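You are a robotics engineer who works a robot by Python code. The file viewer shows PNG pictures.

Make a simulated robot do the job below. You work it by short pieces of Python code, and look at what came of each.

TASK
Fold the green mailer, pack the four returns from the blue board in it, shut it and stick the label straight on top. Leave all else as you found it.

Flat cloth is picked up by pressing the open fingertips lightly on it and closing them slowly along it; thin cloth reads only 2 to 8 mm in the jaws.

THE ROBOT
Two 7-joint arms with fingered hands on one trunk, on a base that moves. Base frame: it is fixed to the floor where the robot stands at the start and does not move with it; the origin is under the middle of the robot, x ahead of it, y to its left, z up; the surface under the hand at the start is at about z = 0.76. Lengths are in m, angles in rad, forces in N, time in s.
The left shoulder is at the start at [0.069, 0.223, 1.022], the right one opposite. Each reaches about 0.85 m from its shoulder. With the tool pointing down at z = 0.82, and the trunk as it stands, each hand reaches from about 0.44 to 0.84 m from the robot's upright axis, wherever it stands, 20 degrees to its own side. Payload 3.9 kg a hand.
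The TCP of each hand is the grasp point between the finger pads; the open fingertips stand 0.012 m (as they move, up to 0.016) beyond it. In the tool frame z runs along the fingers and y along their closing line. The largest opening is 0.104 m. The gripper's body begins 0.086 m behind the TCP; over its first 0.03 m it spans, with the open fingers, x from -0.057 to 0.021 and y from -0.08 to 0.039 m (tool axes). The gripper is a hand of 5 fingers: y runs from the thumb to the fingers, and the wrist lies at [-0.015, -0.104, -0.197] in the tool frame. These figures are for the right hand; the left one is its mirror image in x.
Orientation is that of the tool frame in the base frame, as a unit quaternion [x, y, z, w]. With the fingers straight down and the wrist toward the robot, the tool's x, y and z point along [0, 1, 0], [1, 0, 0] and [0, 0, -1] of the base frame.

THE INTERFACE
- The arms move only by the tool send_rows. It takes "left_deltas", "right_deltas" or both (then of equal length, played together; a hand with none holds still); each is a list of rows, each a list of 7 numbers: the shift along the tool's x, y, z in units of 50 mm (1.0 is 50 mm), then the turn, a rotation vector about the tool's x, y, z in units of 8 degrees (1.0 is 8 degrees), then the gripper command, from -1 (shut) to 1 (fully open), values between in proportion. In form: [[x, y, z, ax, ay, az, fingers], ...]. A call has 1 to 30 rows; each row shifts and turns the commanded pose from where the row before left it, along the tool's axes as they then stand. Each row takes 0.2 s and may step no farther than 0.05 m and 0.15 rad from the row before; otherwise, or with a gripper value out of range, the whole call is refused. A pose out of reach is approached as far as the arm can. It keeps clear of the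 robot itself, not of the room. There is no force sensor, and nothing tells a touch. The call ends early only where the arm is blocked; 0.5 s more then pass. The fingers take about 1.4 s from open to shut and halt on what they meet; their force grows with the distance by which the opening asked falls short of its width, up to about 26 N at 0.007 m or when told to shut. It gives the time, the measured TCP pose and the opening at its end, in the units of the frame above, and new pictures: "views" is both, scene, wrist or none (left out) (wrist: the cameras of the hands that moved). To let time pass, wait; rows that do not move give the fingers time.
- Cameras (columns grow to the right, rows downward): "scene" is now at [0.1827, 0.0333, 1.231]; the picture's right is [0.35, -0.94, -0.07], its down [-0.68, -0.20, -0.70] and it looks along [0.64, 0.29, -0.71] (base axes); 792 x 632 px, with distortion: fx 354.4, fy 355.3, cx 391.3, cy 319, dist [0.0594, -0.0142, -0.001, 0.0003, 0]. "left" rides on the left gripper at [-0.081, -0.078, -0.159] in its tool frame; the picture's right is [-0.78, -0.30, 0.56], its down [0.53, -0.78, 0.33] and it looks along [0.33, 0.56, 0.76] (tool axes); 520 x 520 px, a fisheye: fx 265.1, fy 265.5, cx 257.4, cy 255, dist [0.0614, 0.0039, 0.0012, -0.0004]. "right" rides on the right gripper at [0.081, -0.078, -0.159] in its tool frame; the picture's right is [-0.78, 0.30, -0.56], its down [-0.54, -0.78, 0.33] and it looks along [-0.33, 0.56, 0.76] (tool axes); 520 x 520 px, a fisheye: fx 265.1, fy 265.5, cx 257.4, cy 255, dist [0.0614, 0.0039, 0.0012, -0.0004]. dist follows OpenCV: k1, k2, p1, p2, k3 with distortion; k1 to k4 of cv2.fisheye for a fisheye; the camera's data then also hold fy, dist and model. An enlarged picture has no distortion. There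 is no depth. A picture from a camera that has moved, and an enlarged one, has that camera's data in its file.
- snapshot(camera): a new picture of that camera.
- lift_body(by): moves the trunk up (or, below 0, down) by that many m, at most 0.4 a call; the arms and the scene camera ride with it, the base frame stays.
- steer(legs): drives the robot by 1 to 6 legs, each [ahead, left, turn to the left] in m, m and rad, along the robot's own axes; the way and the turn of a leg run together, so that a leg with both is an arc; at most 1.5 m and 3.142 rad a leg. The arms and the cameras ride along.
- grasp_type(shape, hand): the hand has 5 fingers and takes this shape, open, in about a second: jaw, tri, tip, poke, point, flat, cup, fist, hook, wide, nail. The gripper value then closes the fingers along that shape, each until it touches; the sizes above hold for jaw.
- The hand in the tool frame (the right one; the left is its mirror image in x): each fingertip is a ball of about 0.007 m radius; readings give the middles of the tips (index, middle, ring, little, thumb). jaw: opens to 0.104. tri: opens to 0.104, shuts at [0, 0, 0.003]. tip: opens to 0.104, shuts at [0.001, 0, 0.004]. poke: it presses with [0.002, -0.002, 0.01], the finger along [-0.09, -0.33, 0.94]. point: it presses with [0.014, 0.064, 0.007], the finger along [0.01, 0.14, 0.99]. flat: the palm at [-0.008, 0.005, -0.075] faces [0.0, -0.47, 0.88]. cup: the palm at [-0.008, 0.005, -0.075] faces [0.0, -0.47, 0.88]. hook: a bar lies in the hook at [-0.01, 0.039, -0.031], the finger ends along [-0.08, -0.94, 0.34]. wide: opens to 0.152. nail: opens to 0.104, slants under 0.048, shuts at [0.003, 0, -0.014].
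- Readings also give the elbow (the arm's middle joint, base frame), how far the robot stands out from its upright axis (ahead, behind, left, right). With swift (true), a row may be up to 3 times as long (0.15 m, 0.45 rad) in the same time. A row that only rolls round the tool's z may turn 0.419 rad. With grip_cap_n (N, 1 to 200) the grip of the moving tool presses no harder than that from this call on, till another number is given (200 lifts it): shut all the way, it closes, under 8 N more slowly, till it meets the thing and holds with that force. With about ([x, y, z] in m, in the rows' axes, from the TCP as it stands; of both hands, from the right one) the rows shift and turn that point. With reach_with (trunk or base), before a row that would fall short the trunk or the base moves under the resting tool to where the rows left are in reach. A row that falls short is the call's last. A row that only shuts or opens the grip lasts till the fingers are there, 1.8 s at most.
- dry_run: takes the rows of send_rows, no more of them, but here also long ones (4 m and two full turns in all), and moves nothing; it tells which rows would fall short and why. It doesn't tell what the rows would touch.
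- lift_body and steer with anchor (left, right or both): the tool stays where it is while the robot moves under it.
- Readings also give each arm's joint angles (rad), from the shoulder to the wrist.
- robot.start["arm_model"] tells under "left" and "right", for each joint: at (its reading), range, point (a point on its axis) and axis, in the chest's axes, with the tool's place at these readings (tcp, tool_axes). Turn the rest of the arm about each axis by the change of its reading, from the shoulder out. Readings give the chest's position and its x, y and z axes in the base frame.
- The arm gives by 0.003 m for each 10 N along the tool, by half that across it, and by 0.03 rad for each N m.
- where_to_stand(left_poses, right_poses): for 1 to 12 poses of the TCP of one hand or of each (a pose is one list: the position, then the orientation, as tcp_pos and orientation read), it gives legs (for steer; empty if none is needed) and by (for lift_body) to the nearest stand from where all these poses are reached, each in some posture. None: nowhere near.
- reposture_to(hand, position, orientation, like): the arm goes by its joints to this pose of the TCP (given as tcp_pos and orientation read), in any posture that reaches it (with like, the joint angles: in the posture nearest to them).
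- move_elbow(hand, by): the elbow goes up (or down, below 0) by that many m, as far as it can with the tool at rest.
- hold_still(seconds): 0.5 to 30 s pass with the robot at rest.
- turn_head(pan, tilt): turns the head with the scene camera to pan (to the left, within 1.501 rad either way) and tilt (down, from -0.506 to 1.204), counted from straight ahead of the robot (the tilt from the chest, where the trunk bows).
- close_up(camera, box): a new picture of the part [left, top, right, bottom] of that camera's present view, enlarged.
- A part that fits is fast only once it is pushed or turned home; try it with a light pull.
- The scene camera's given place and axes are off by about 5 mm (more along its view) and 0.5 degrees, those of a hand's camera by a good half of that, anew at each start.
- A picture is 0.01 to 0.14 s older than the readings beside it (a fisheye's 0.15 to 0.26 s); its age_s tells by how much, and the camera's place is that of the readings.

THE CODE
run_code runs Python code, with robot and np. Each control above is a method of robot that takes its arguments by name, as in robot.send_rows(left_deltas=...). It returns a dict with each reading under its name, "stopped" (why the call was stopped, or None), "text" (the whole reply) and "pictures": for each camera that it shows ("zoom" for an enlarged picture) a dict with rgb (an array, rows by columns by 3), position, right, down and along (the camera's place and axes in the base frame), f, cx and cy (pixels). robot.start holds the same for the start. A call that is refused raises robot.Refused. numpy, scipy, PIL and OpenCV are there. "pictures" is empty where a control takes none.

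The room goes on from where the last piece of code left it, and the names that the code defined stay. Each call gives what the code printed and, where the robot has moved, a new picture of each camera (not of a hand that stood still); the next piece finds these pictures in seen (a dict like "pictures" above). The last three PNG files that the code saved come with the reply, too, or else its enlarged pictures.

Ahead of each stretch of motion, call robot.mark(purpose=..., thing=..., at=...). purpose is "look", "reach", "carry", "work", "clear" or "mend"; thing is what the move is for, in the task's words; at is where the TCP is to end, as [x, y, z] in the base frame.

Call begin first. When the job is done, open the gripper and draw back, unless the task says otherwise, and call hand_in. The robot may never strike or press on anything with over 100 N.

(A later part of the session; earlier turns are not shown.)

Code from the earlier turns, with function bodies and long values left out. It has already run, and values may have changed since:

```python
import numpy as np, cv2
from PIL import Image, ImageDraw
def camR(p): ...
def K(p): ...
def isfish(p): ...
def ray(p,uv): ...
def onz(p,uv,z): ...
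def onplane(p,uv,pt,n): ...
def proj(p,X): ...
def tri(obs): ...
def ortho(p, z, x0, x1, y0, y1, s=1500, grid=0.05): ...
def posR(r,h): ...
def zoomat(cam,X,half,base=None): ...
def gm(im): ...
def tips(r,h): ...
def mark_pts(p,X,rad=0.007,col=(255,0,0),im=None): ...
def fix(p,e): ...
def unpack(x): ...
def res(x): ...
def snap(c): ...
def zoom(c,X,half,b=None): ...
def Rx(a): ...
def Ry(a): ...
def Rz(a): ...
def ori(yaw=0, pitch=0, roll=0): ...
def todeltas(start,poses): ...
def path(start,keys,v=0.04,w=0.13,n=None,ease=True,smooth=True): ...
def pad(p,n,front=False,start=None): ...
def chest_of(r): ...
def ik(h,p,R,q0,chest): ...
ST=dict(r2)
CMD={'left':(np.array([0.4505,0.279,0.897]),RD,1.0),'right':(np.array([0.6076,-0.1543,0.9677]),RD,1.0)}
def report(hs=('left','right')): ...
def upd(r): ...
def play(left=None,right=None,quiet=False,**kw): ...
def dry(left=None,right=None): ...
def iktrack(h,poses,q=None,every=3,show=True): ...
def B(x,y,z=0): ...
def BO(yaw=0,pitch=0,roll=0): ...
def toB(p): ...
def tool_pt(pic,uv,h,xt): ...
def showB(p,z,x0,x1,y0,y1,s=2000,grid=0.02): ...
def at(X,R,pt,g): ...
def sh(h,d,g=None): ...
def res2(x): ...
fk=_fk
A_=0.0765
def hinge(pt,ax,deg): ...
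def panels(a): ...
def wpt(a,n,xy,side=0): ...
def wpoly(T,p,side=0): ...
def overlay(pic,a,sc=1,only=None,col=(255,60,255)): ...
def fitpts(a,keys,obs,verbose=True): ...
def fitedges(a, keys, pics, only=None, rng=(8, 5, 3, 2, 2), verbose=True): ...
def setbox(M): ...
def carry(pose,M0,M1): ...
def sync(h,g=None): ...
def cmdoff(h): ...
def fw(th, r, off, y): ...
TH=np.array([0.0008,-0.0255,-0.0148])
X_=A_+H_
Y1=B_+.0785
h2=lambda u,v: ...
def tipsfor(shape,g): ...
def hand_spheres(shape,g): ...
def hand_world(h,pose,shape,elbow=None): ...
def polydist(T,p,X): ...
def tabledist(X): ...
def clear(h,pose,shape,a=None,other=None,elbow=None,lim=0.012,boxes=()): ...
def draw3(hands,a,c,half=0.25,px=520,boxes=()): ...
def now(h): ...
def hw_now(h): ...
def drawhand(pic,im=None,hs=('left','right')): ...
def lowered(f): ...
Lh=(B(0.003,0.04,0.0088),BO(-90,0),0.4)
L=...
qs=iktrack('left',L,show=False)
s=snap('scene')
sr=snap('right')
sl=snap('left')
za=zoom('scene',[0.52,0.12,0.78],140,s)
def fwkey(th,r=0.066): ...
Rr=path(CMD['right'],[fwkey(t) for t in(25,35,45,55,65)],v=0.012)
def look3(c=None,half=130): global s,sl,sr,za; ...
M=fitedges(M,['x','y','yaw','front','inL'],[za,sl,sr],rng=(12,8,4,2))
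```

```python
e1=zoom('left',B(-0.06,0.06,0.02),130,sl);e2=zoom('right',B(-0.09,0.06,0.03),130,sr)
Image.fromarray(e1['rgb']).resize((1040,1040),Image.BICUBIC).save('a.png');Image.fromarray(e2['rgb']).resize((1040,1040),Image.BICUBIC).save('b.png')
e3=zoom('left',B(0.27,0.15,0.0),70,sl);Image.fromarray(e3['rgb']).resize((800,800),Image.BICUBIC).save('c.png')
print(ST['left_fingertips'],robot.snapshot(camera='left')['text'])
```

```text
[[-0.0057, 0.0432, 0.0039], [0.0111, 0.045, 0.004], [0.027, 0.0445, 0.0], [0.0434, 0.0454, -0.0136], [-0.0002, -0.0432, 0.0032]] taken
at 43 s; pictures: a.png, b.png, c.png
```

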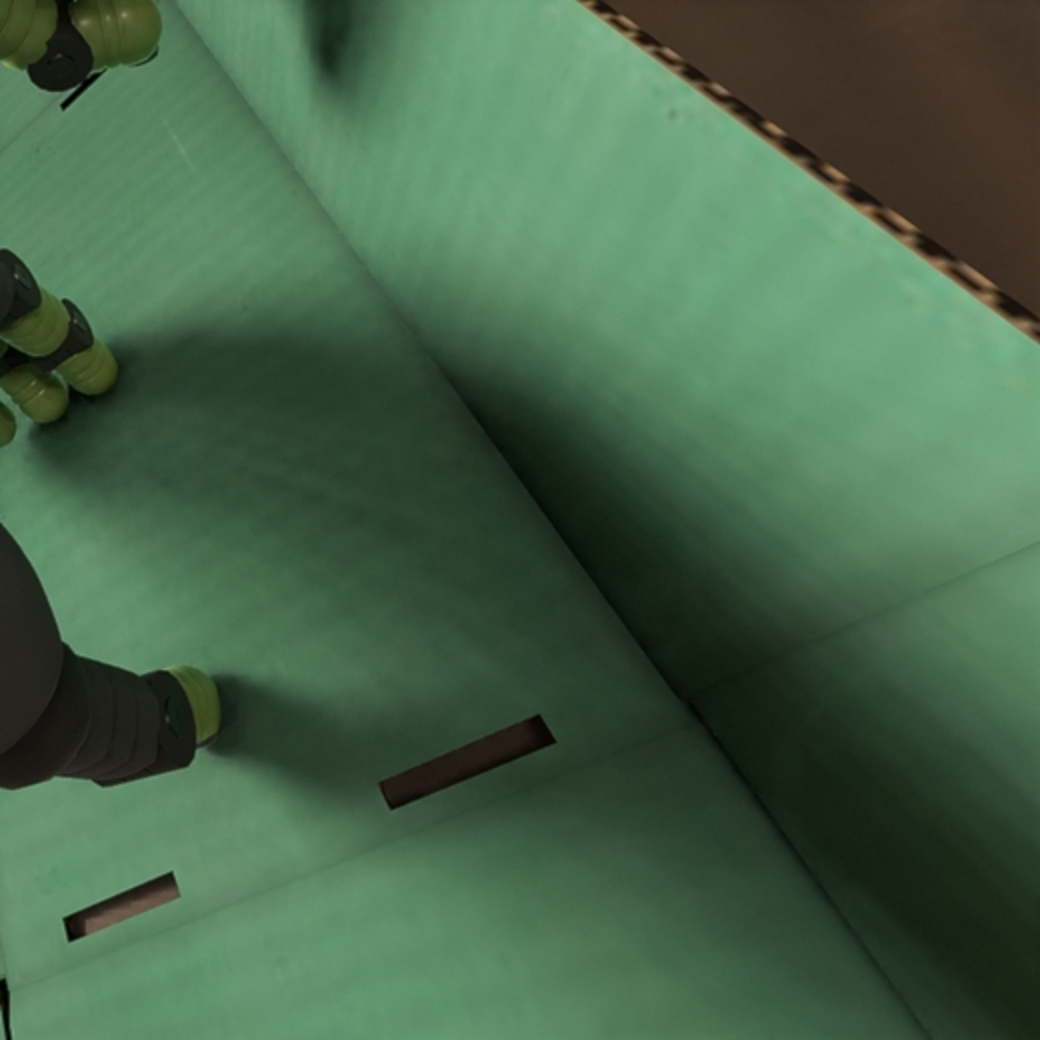

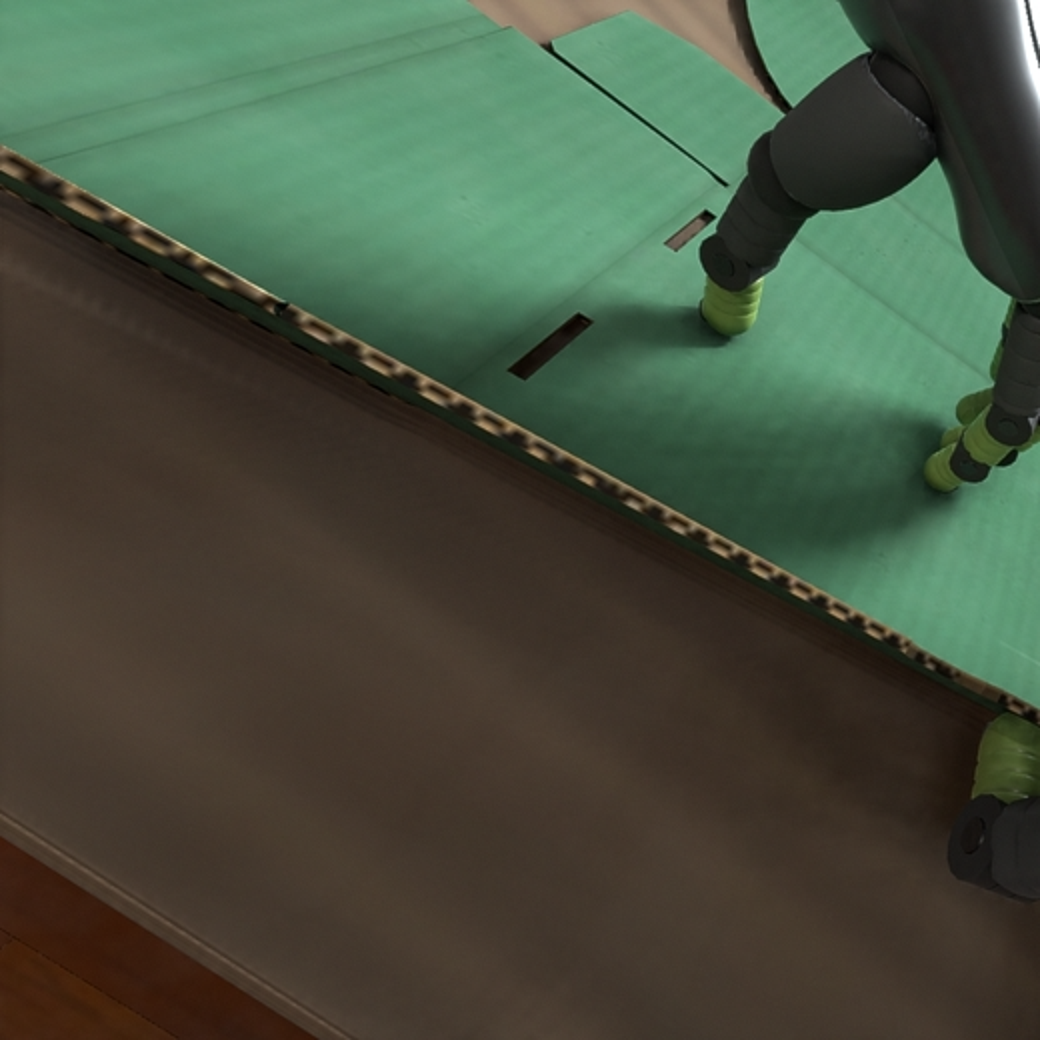

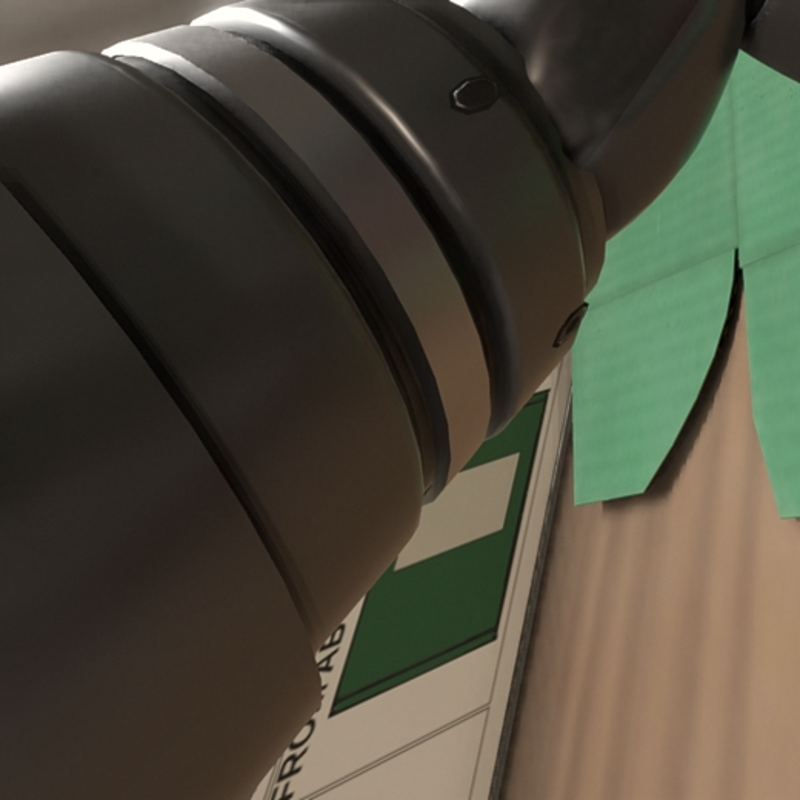

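```python
obs=[(e1,'floor',(-.0565,.109),h2(540,714)),(e1,'floor',(-.0565,.1135),h2(556,742)),(e1,'floor',(-.0245,.109),h2(379,783)),(e1,'floor',(-.0245,.1135),h2(391,810)),(e1,'floor',(.0245,.109),h2(174,872)),(e1,'floor',(.0565,.109),h2(64,917)),(e1,'floor',(.0565,.1135),h2(69,941)),
(e2,'floor',(-.0565,.109),h2(525,379)),(e2,'floor',(-.0565,.1135),h2(508,370)),(e2,'floor',(-.0245,.109),h2(594,322)),(e2,'floor',(.0565,.109),h2(717,217)),(e2,'floor',(.0245,.109),h2(676,252)),(e2,'outL',(.0775,Y1),h2(511,27)),
(sl,'front',(-X_,.011),h2(717,223)),(e2,'front',(-X_,.115),h2(289,303)),(sl,'floor',(.0565,-.1112),h2(371,436))]
for keys in(['x','y','yaw','front'],['x','y','yaw','front','z','tilt','roll']): m=fitpts(dict(M,front=52),keys,obs)
print(wpt(m,'floor',(-A_,0)),wpt(m,'floor',(A_,0)),wpt(m,'floor',(0,.118)),wpt(m,'floor',(0,-.118)))
print(clear('right',now('right'),'nail',m),clear('left',now('left'),'jaw',m))
overlay(za,m,1.3).save('a.png');overlay(sl,m,2).save('b.png')
```

```text
{'x': 0.5228, 'y': 0.1207, 'yaw': 17.1192, 'front': 61.5021} res mm [ 0.2  2.9  0.3  2.7  0.1  2.6  0.2  2.4 -0.   2.  -0.9  2.7 -0.8  2.8 -0.3  4.6 -0.5  4.3 -0.1  3.4  0.6  2.1 -0.   2.9  1.9  3.1 -1.7  6.9  2.3  4.7  3.4
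 -1.6]
{'x': 0.5215, 'y': 0.1196, 'yaw': 17.6019, 'front': 57.5702, 'z': 0.0049, 'tilt': 2.5031, 'roll': 0.2439} res mm [ 0.7  0.3  1.   0.4 -0.3  1.  -0.1  1.  -0.6  1.2 -0.9  2.3 -0.8  2.4  0.8  1.   0.5  0.6  1.   0.3  0.6  0.8  0.6  0.8 -0.5  1.  -2.5 -1.6 -0.2  1.6  2.3
 -2.9]
[0.4487 0.0965 0.7698] [0.5944 0.1427 0.7631] [0.4859 0.2321 0.7669] [0.5572 0.0071 0.7659]
front:t3 -0 table:m3 5,t3 5,i3 5 | floor:t3 -3,i3 -3,m3 -2
at 43 s; pictures: a.png, b.png
```

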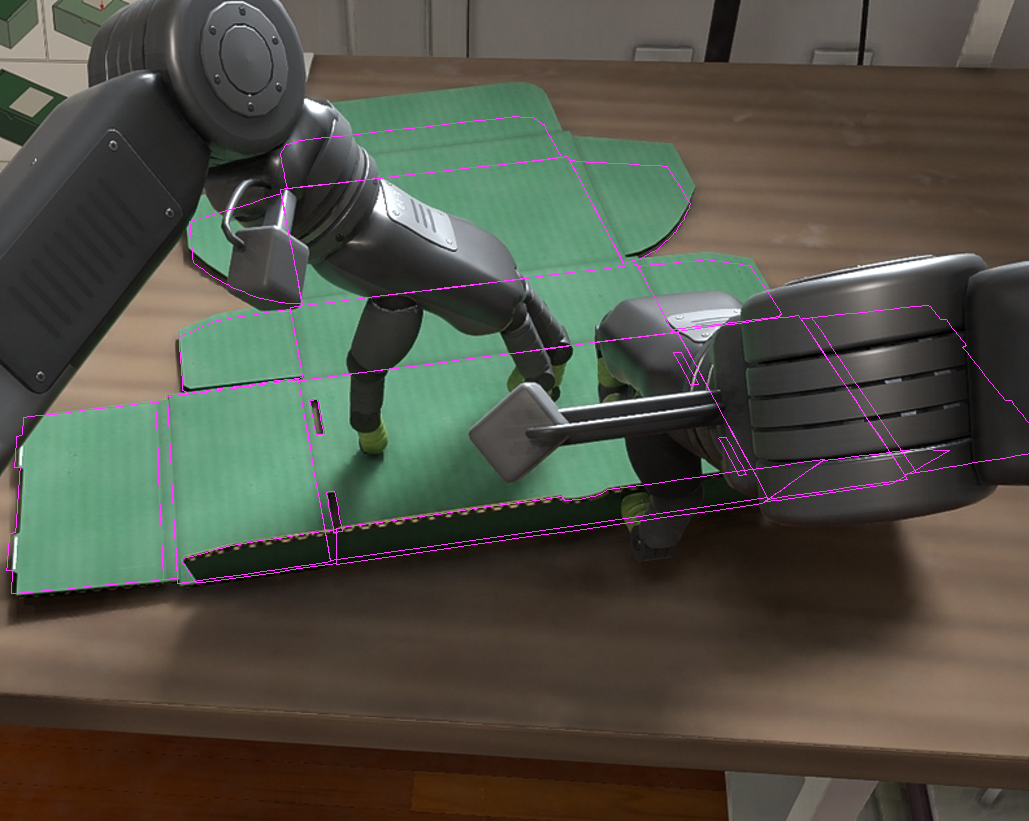

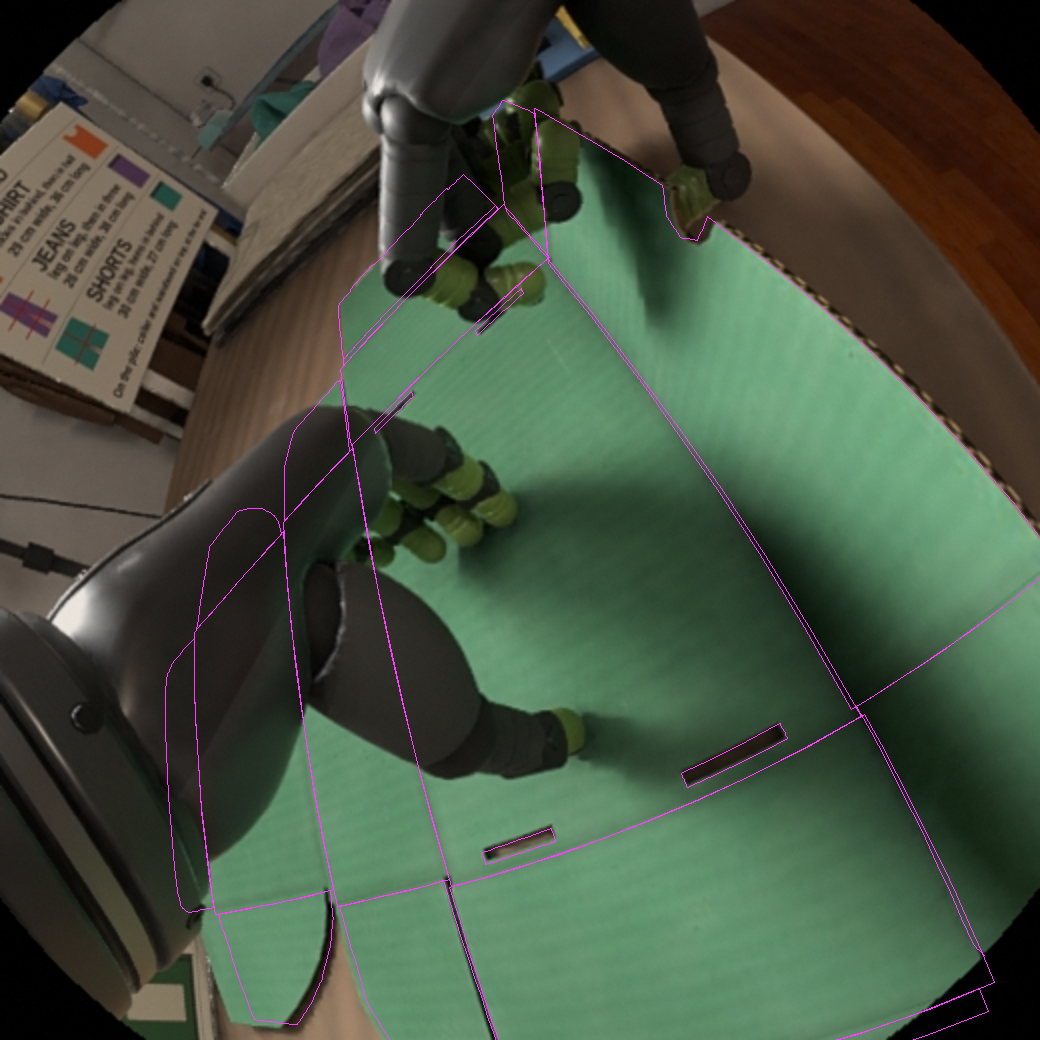

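```python
M=dict(x=0.522,y=0.1198,yaw=17.5,front=60,inL=3);setbox(M)
y0=toB(at(CMD['right'][0]+CMD['right'][1].apply(TH),CMD['right'][1],[0,0,0],0)[0])[1];print(y0)
def fwkey(th,r=None): return at(fw(th,r or np.interp(th,[62,80,115],[0.066,0.060,0.056]),0.0095,y0+0.003),BO(0,np.interp(th,[15,110],[18,6])),TH,-0.3)
for th in(75,90,105,115,125,135): print(th,clear('right',fwkey(th),'nail',dict(M,front=th),hw_now('left')),clear('left',now('left'),'jaw',dict(M,front=th)))
Rr=path(CMD['right'],[fwkey(t) for t in(72,82,93,104,115)],v=0.012)
play(None,Rr);report(['left']);print(ST['right_fingertips'][4])
look3();M['front']=112
M=fitedges(M,['x','y','yaw','front'],[za,sl,sr],rng=(8,4,2));overlay(sr,M,2).save('a.png');overlay(sl,M,2).save('b.png')
```

```text
-0.029951623683190678
75 front:t3 0 | OTHER:i2-i1 22 table:m3 5,t3 5,i3 5 | floor:m3 2,t3 2,i3 2
90 front:t3 0 | OTHER:i2-i1 12 table:m3 5,t3 5,i3 5 | floor:m3 2,t3 2,i3 2
105 front:t3 0,r2 5,r3 5 | OTHER:i3-i1 6 table:m3 5,t3 5,i3 5 | floor:m3 2,t3 2,i3 2
115 front:t3 0,r3 5,r2 5 | OTHER:i3-i1 3 table:m3 5,t3 5,i3 5 | floor:m3 2,t3 2,i3 2
125 front:t3 0,m2 5,m3 5 | OTHER:i3-m1 0 table:m3 5,t3 5,i3 5 | floor:m3 2,t3 2,i3 2
135 front:t3 0 | OTHER:i3-m1 -1 table:m3 5,t3 5,i3 5 | floor:m3 2,t3 2,i3 2 | front:i1 6,i2 6
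right pos [0.4977 0.0814 0.8083] err mm [ 0.3 -1.5  4.1] rot err deg [ 0.3 -0.3 -0.1] w 0.0354 nail q [2.094, 0.25, -2.147, 1.445, -1.955, 0.686, -1.92] elbow [0.2184, -0.1978, 1.1123]
left pos [0.514  0.1586 0.7747] err mm [ 2.2 -2.2  5.9] rot err deg [-0.1 -0.9 -0. ] w 0.0689 jaw q [1.395, 0.209, -0.759, 0.874, 1.288, -1.377, -0.878] elbow [0.2158, 0.3683, 0.9114]
[0.0015, -0.0258, -0.0143]
{'x': 0.5275, 'y': 0.1215, 'yaw': 18.8992, 'front': 108.0479} n 787 med mm 1.0
at 45 s; pictures: scene, right, left, a.png, b.png
```

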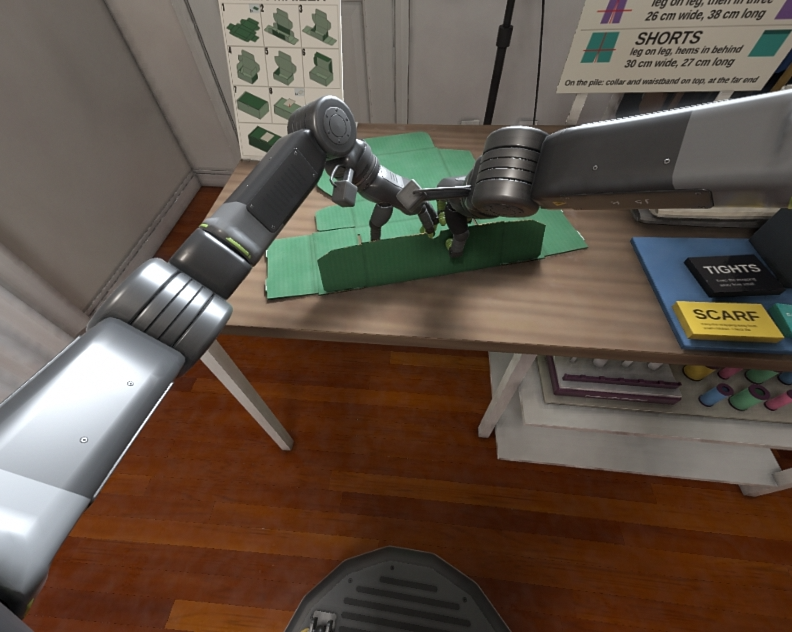

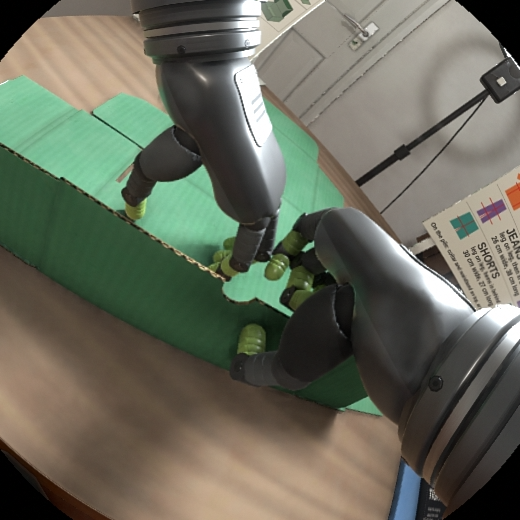

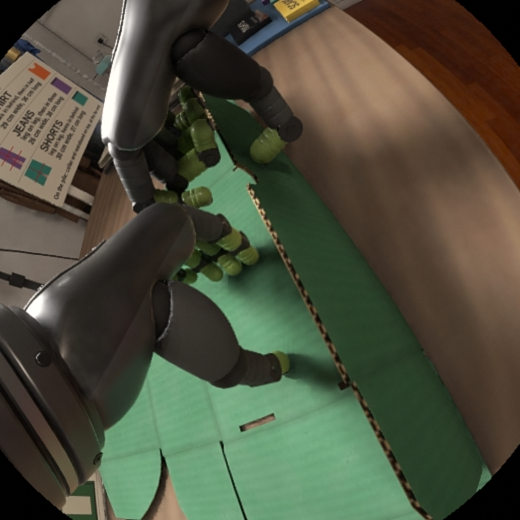

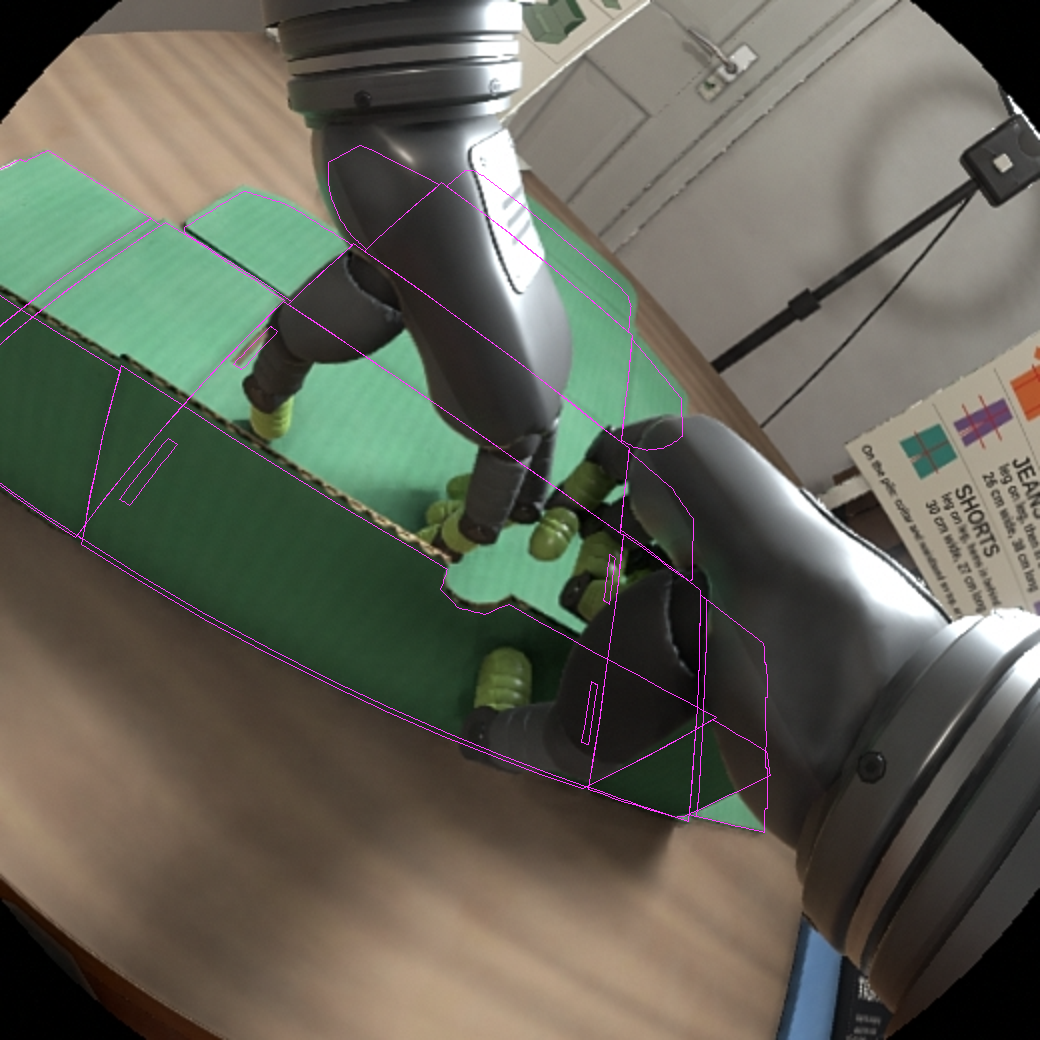

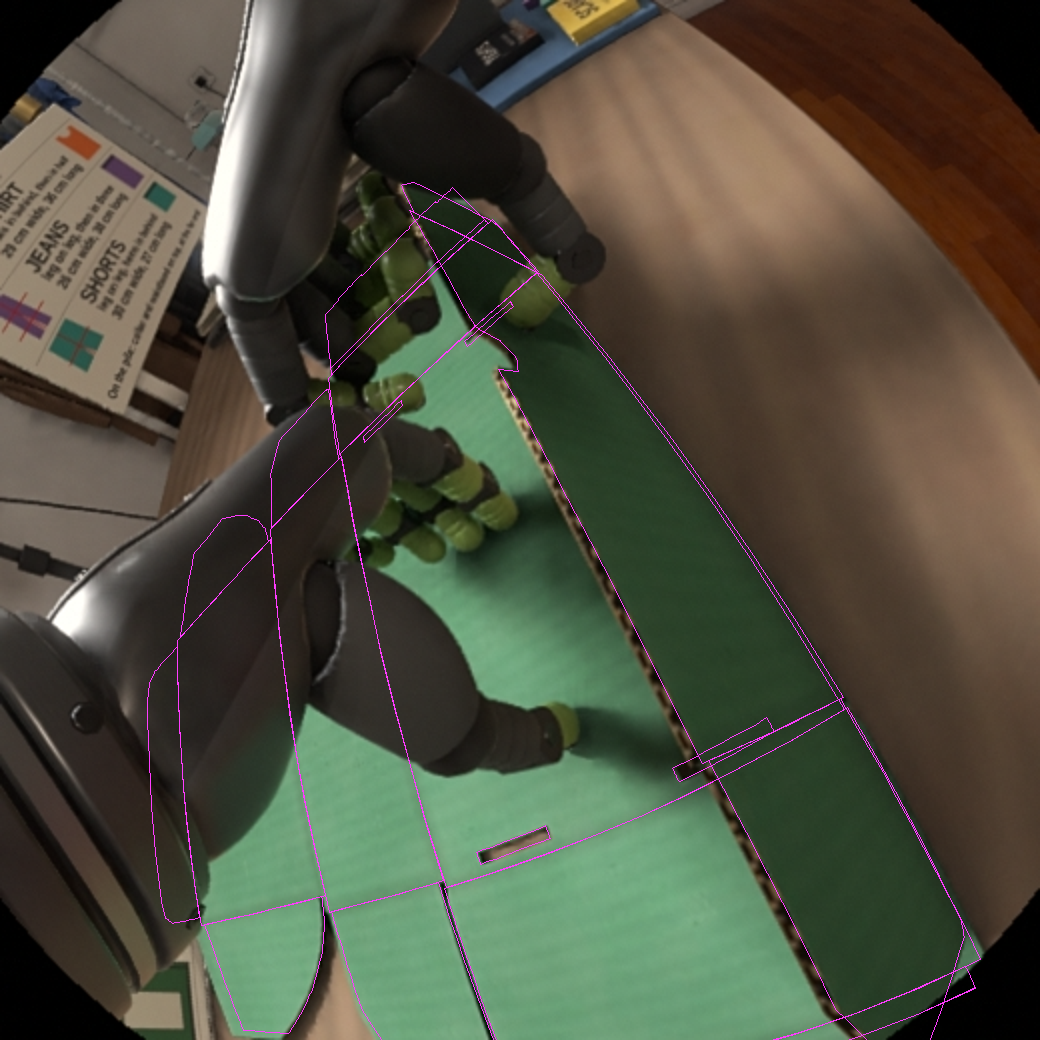

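```python
setbox(M);y0=-0.032
def fwkey(th,r=0.058,pt=6): return at(fw(th,r,0.0095,y0),BO(0,pt),TH,-0.3)
Rr=path(CMD['right'],[fwkey(95),fwkey(82),fwkey(72)],v=0.012)
play(None,Rr)
look3();M['front']=85
M=fitedges(M,['x','y','yaw','front'],[za,sl,sr],rng=(12,8,4,2));overlay(sr,M,2).save('a.png');overlay(sl,M,2).save('b.png')
```

```text
right pos [0.4657 0.0656 0.8016] err mm [ 0.  -0.1 -0.1] rot err deg [ 0.1 -0.3 -0.3] w 0.0351 nail q [2.121, 0.337, -2.155, 1.621, -2.073, 0.709, -1.815] elbow [0.2085, -0.2307, 1.1159]
{'x': 0.5274, 'y': 0.1212, 'yaw': 18.7426, 'front': 83.9434} n 647 med mm 1.52
at 47 s; pictures: scene, right, a.png, b.png
```

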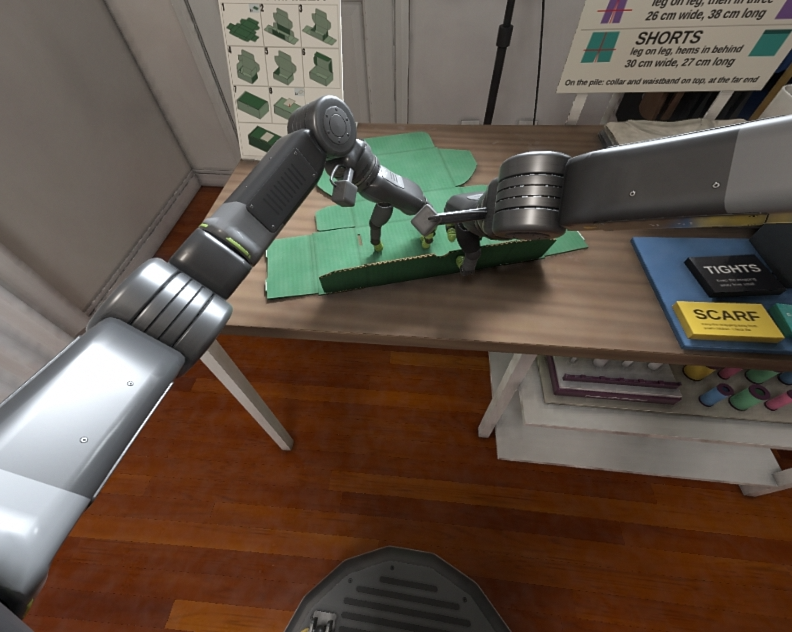

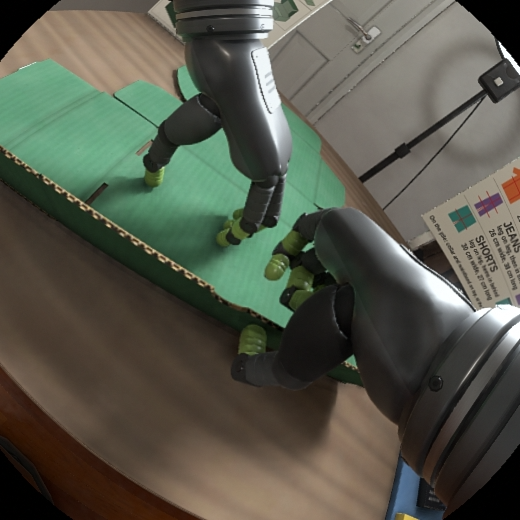

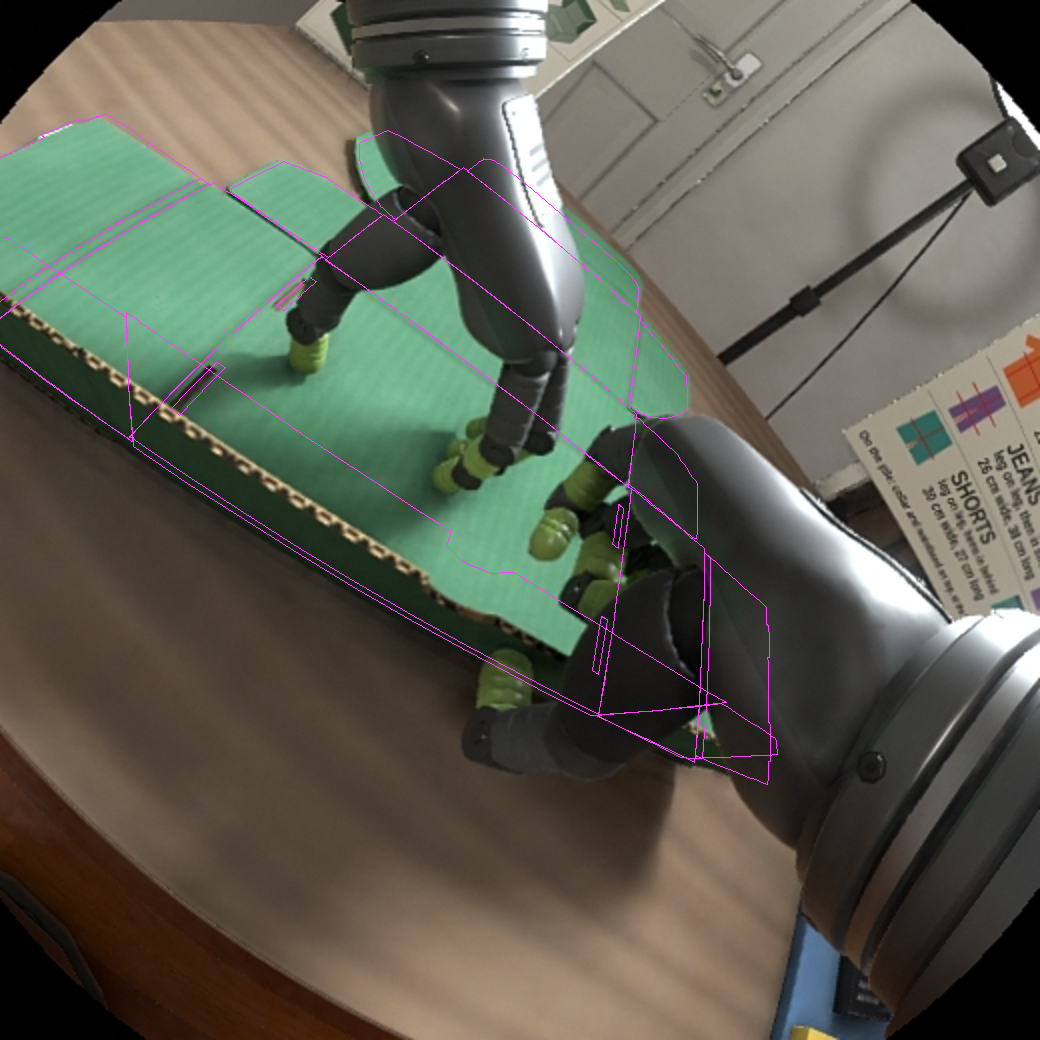

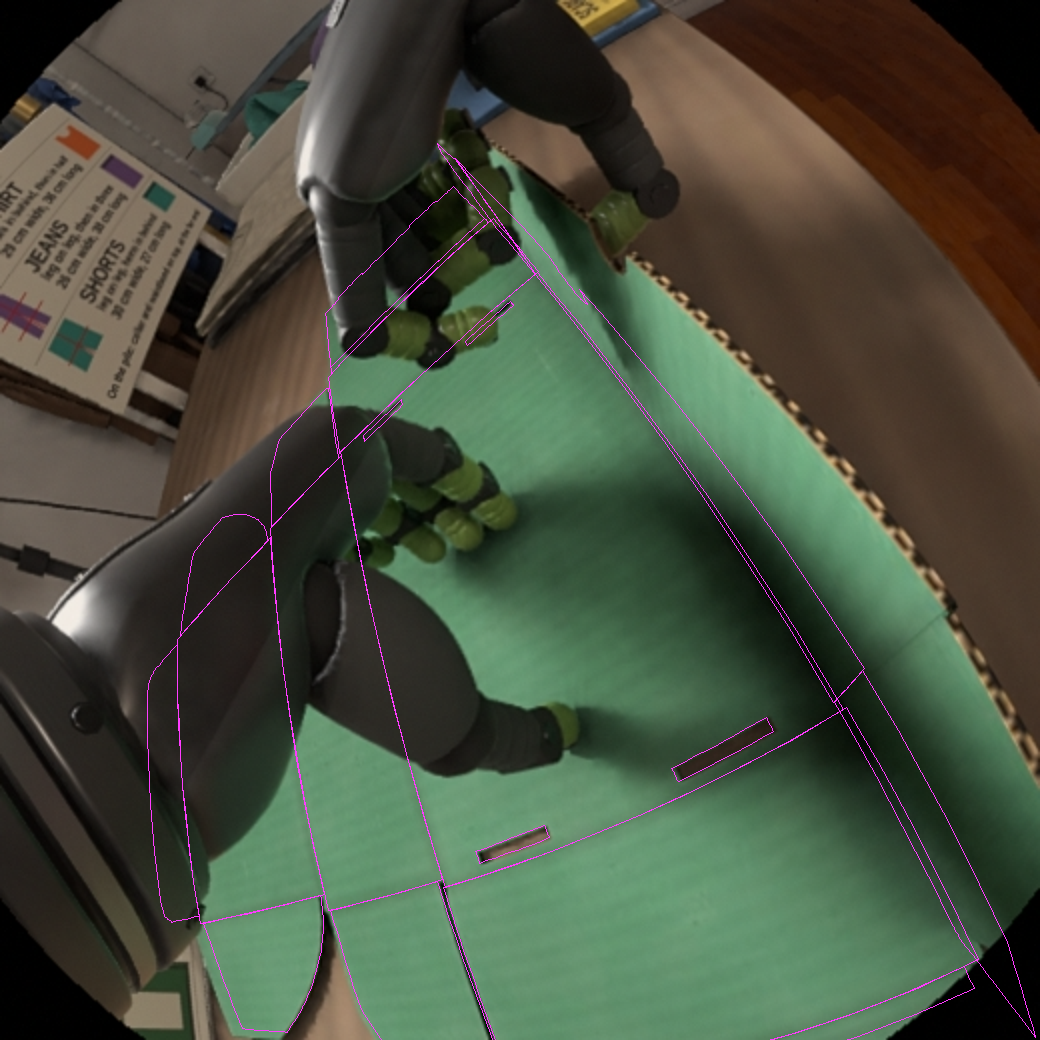

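```python
def ang(name,pics,M,rng=None,verbose=True):
    # fit one hinge by picked points
    return fitpts(M,[name],pics,verbose)
m=fitpts(M,['front'],[(sl,'front',(-X_,.115),h2(944,612)),(sl,'front',(-X_,.011),h2(632,254))])
Rr=path(CMD['right'],[fwkey(60,0.061,10),fwkey(48,0.064,14)],v=0.012)
play(None,Rr)
look3();M['front']=58
overlay(sr,M,2,only=['front','earF']).save('a.png');overlay(sl,M,2,only=['front','earF','slot']).save('b.png')
```

```text
{'front': 72.4019} res mm [0.6 0.1 0.1 1.2]
right pos [0.446  0.0583 0.7947] err mm [ 0.7 -0.4  0.2] rot err deg [-0. -0.  0.] w 0.0359 nail q [2.084, 0.426, -2.149, 1.81, -2.461, 0.784, -1.527] elbow [0.205, -0.2532, 1.1027]
at 48 s; pictures: scene, right, a.png, b.png
```

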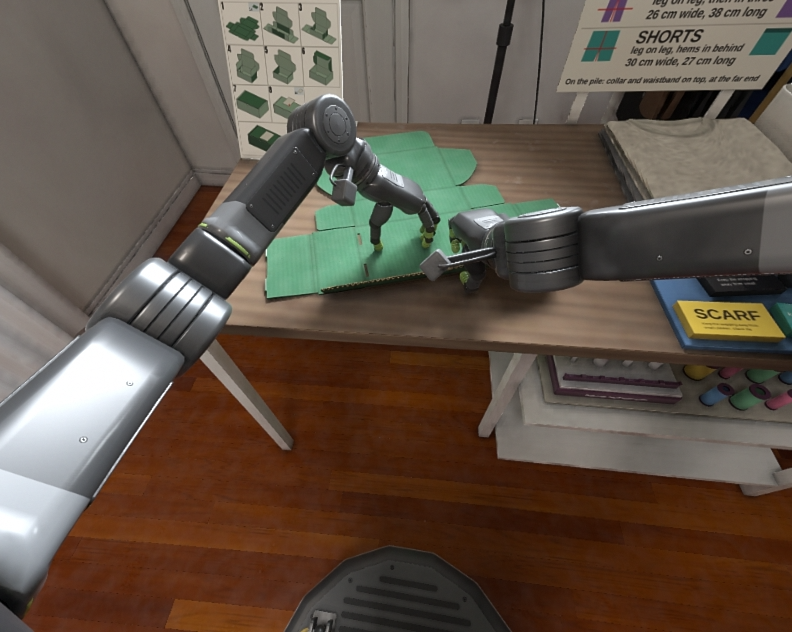

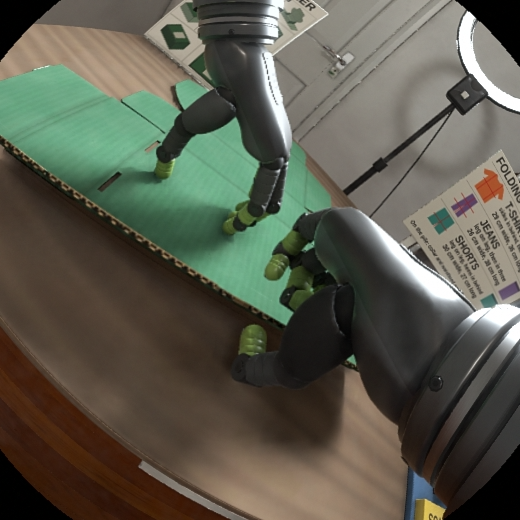

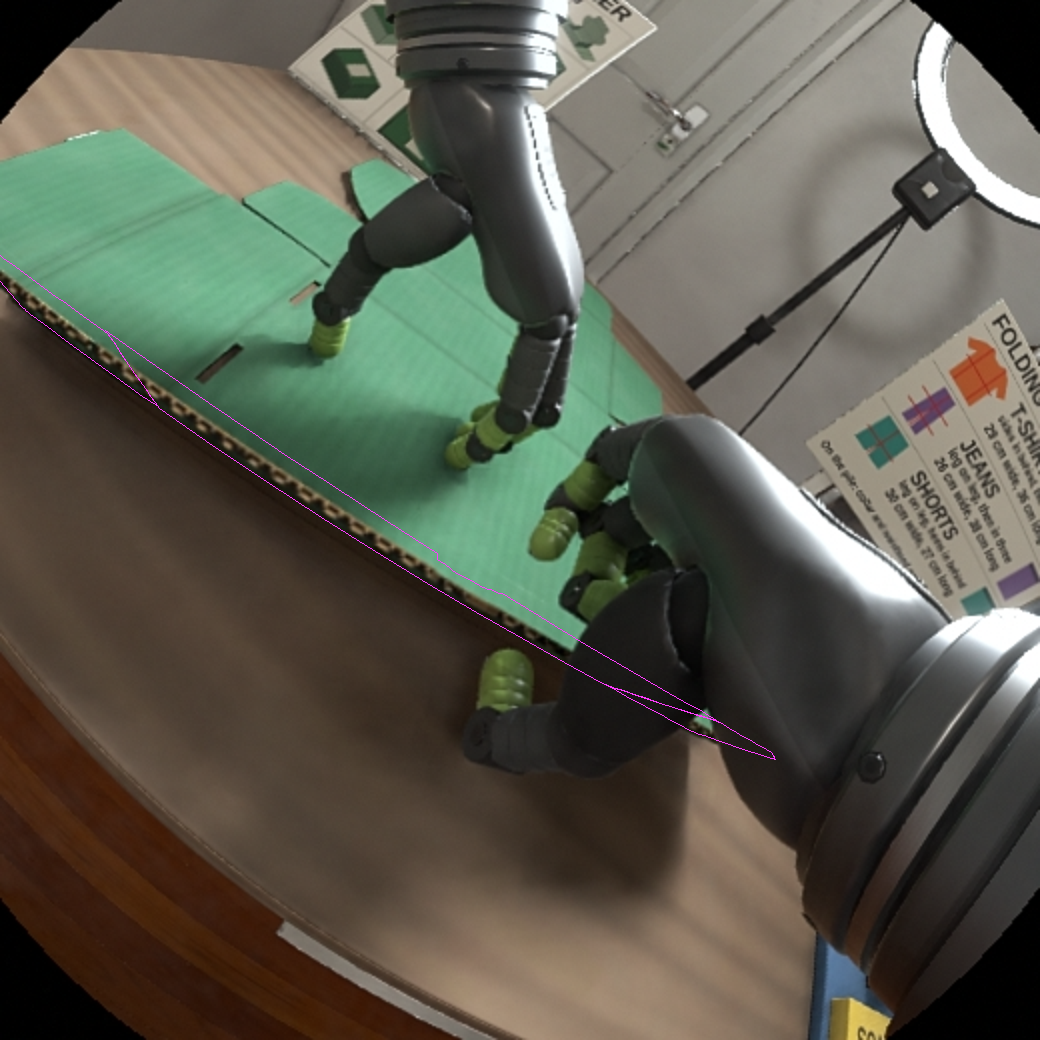

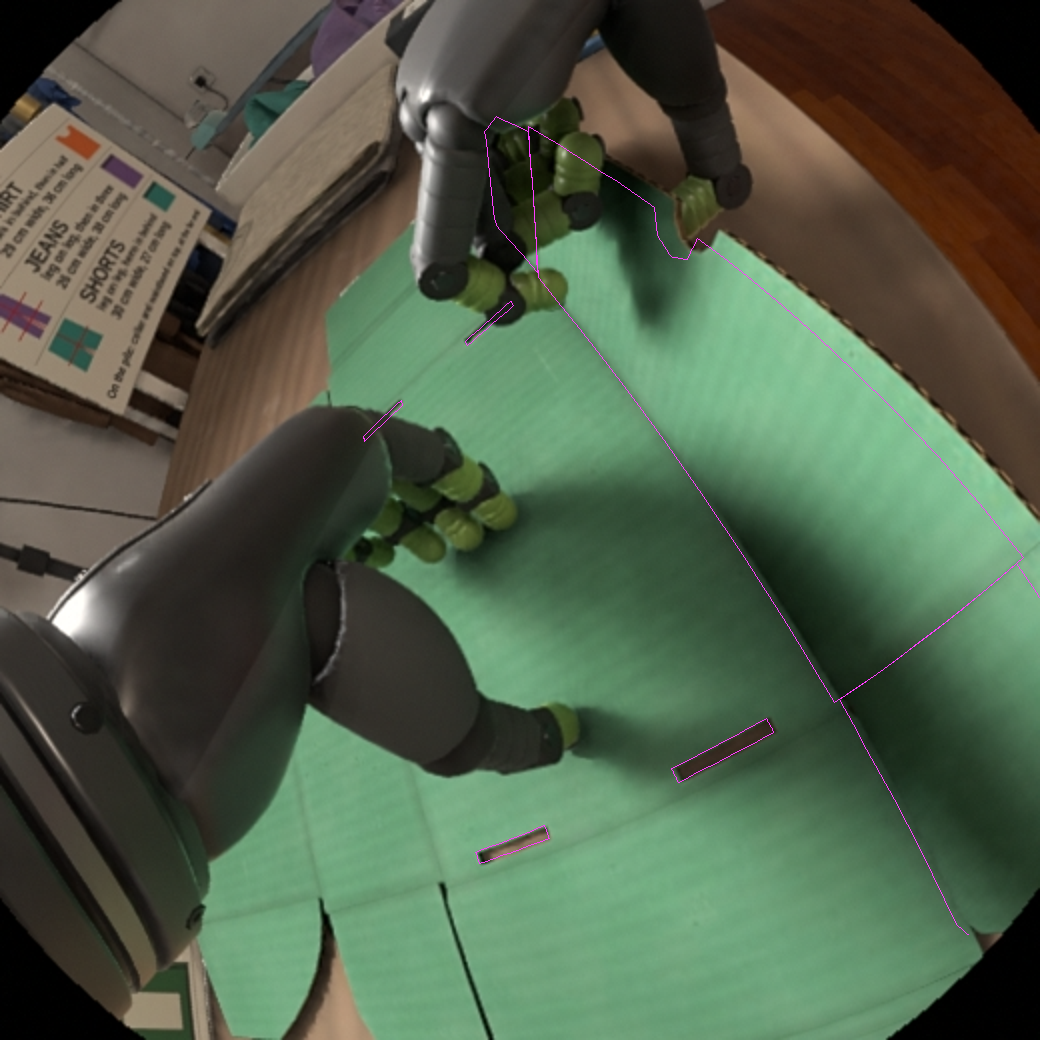

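```python
m=fitpts(M,['front'],[(sl,'front',(-X_,.011),h2(720,231))]);M['front']=m['front']
Lh=(B(0.032,0.06,0.0085),BO(-90,0),0.4)
L=path(CMD['left'],[(CMD['left'][0]+[0.003,0.002,0.011],CMD['left'][1],0.4),(B(0.032,0.06,0.021),BO(-90,0),0.4),Lh],v=[0.008,0.02,0.007])
q=iktrack('left',L,every=99)[-1];el=fk('left',q,chest_of(ST))[2][3];Lw=hand_world('left',(Lh[0]+[0,0,.006],Lh[1],0.4),'jaw',el)
y0=-0.04
def fwkey(th,r=None,pt=None): return at(fw(th,r or np.interp(th,[50,110,170],[0.065,0.058,0.058]),0.0095,y0),BO(0,np.interp(th,[48,110],[14,6]) if pt is None else pt),TH,-0.3)
for th in(60,90,110,125,140,155,172): print(th,clear('right',fwkey(th),'nail',dict(M,front=th),Lw),'##',clear('left',(Lh[0]+[0,0,.006],Lh[1],0.4),'jaw',dict(M,front=th)))
```

```text
{'front': 52.49} res mm [0.1 1.3]
0 [0.512 0.161 0.774] [ 1.4   0.21 -0.76  0.86  1.3  -1.39 -0.88] err 0.000 0.000 elb [0.22 0.37 0.92]
5 [0.538 0.189 0.768] [ 1.46  0.19 -0.74  0.65  1.3  -1.36 -0.99] err 0.000 0.000 elb [0.22 0.36 0.93]
60 front:t3 -0 ## table:m3 3,i3 4,t3 4 | floor:m3 0,i3 1,t3 1 | outL:t3 8
90 front:t3 -0 ## table:m3 3,i3 4,t3 4 | floor:m3 0,i3 1,t3 1 | outL:t3 8
110 front:t3 -0 ## table:m3 3,i3 4,t3 4 | floor:m3 0,i3 1,t3 1 | outL:t3 8
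125 front:t3 -0 | OTHER:i2-i1 35 ## table:m3 3,i3 4,t3 4 | floor:m3 0,i3 1,t3 1 | outL:t3 8
140 front:t3 0 | OTHER:i2-m1 33 ## table:m3 3,i3 4,t3 4 | floor:m3 0,i3 1,t3 1 | outL:t3 8
155 front:t3 0 | OTHER:i2-m1 29 ## table:m3 3,i3 4,t3 4 | floor:m3 0,i3 1,t3 1 | outL:t3 8
172 table:t3 11 | floor:t3 8 | front:t3 0 | OTHER:i1-m1 27 ## table:m3 3,i3 4,t3 4 | floor:m3 0,i3 1,t3 1 | outL:t3 8
at 48 s; pictures: none, as the robot has not moved
```

```python
robot.mark(purpose='work',thing='front wall of the green mailer',at=list(fwkey(140)[0]))
pre=fwkey(49)
Rr=path(CMD['right'],[pre],n=len(L))+path(pre,[fwkey(t) for t in(60,75,90,105,118,130,143)],v=0.014)
play(L,Rr)
look3();M['front']=140
M=fitedges(M,['x','y','yaw'],[za,sl,sr],only=['slot','inL','outL','earB','wing','inR'],rng=(8,4,2));overlay(sr,M,2,only=['front','earF']).save('a.png');overlay(sl,M,2,only=['front','earF','slot']).save('b.png');print(ST['right_fingertips'][4])
```

```text
left pos [0.5411 0.188  0.7745] err mm [ 2.8 -0.7  6. ] rot err deg [-0.1 -0.9  0.4] w 0.0763 jaw q [1.454, 0.192, -0.735, 0.691, 1.288, -1.354, -0.967] elbow [0.2215, 0.3653, 0.9319]
right pos [0.5326 0.0793 0.7953] err mm [ 0.4 -0.7  3.4] rot err deg [0.1 0.  0.1] w 0.0358 nail q [2.005, 0.22, -2.103, 1.26, -1.857, 0.642, -2.136] elbow [0.2273, -0.1877, 1.0856]
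{'x': 0.5394, 'y': 0.1225, 'yaw': 21.6457} n 284 med mm 0.98
[0.0021, -0.0262, -0.0151]
at 51 s; pictures: scene, right, left, a.png, b.png
```

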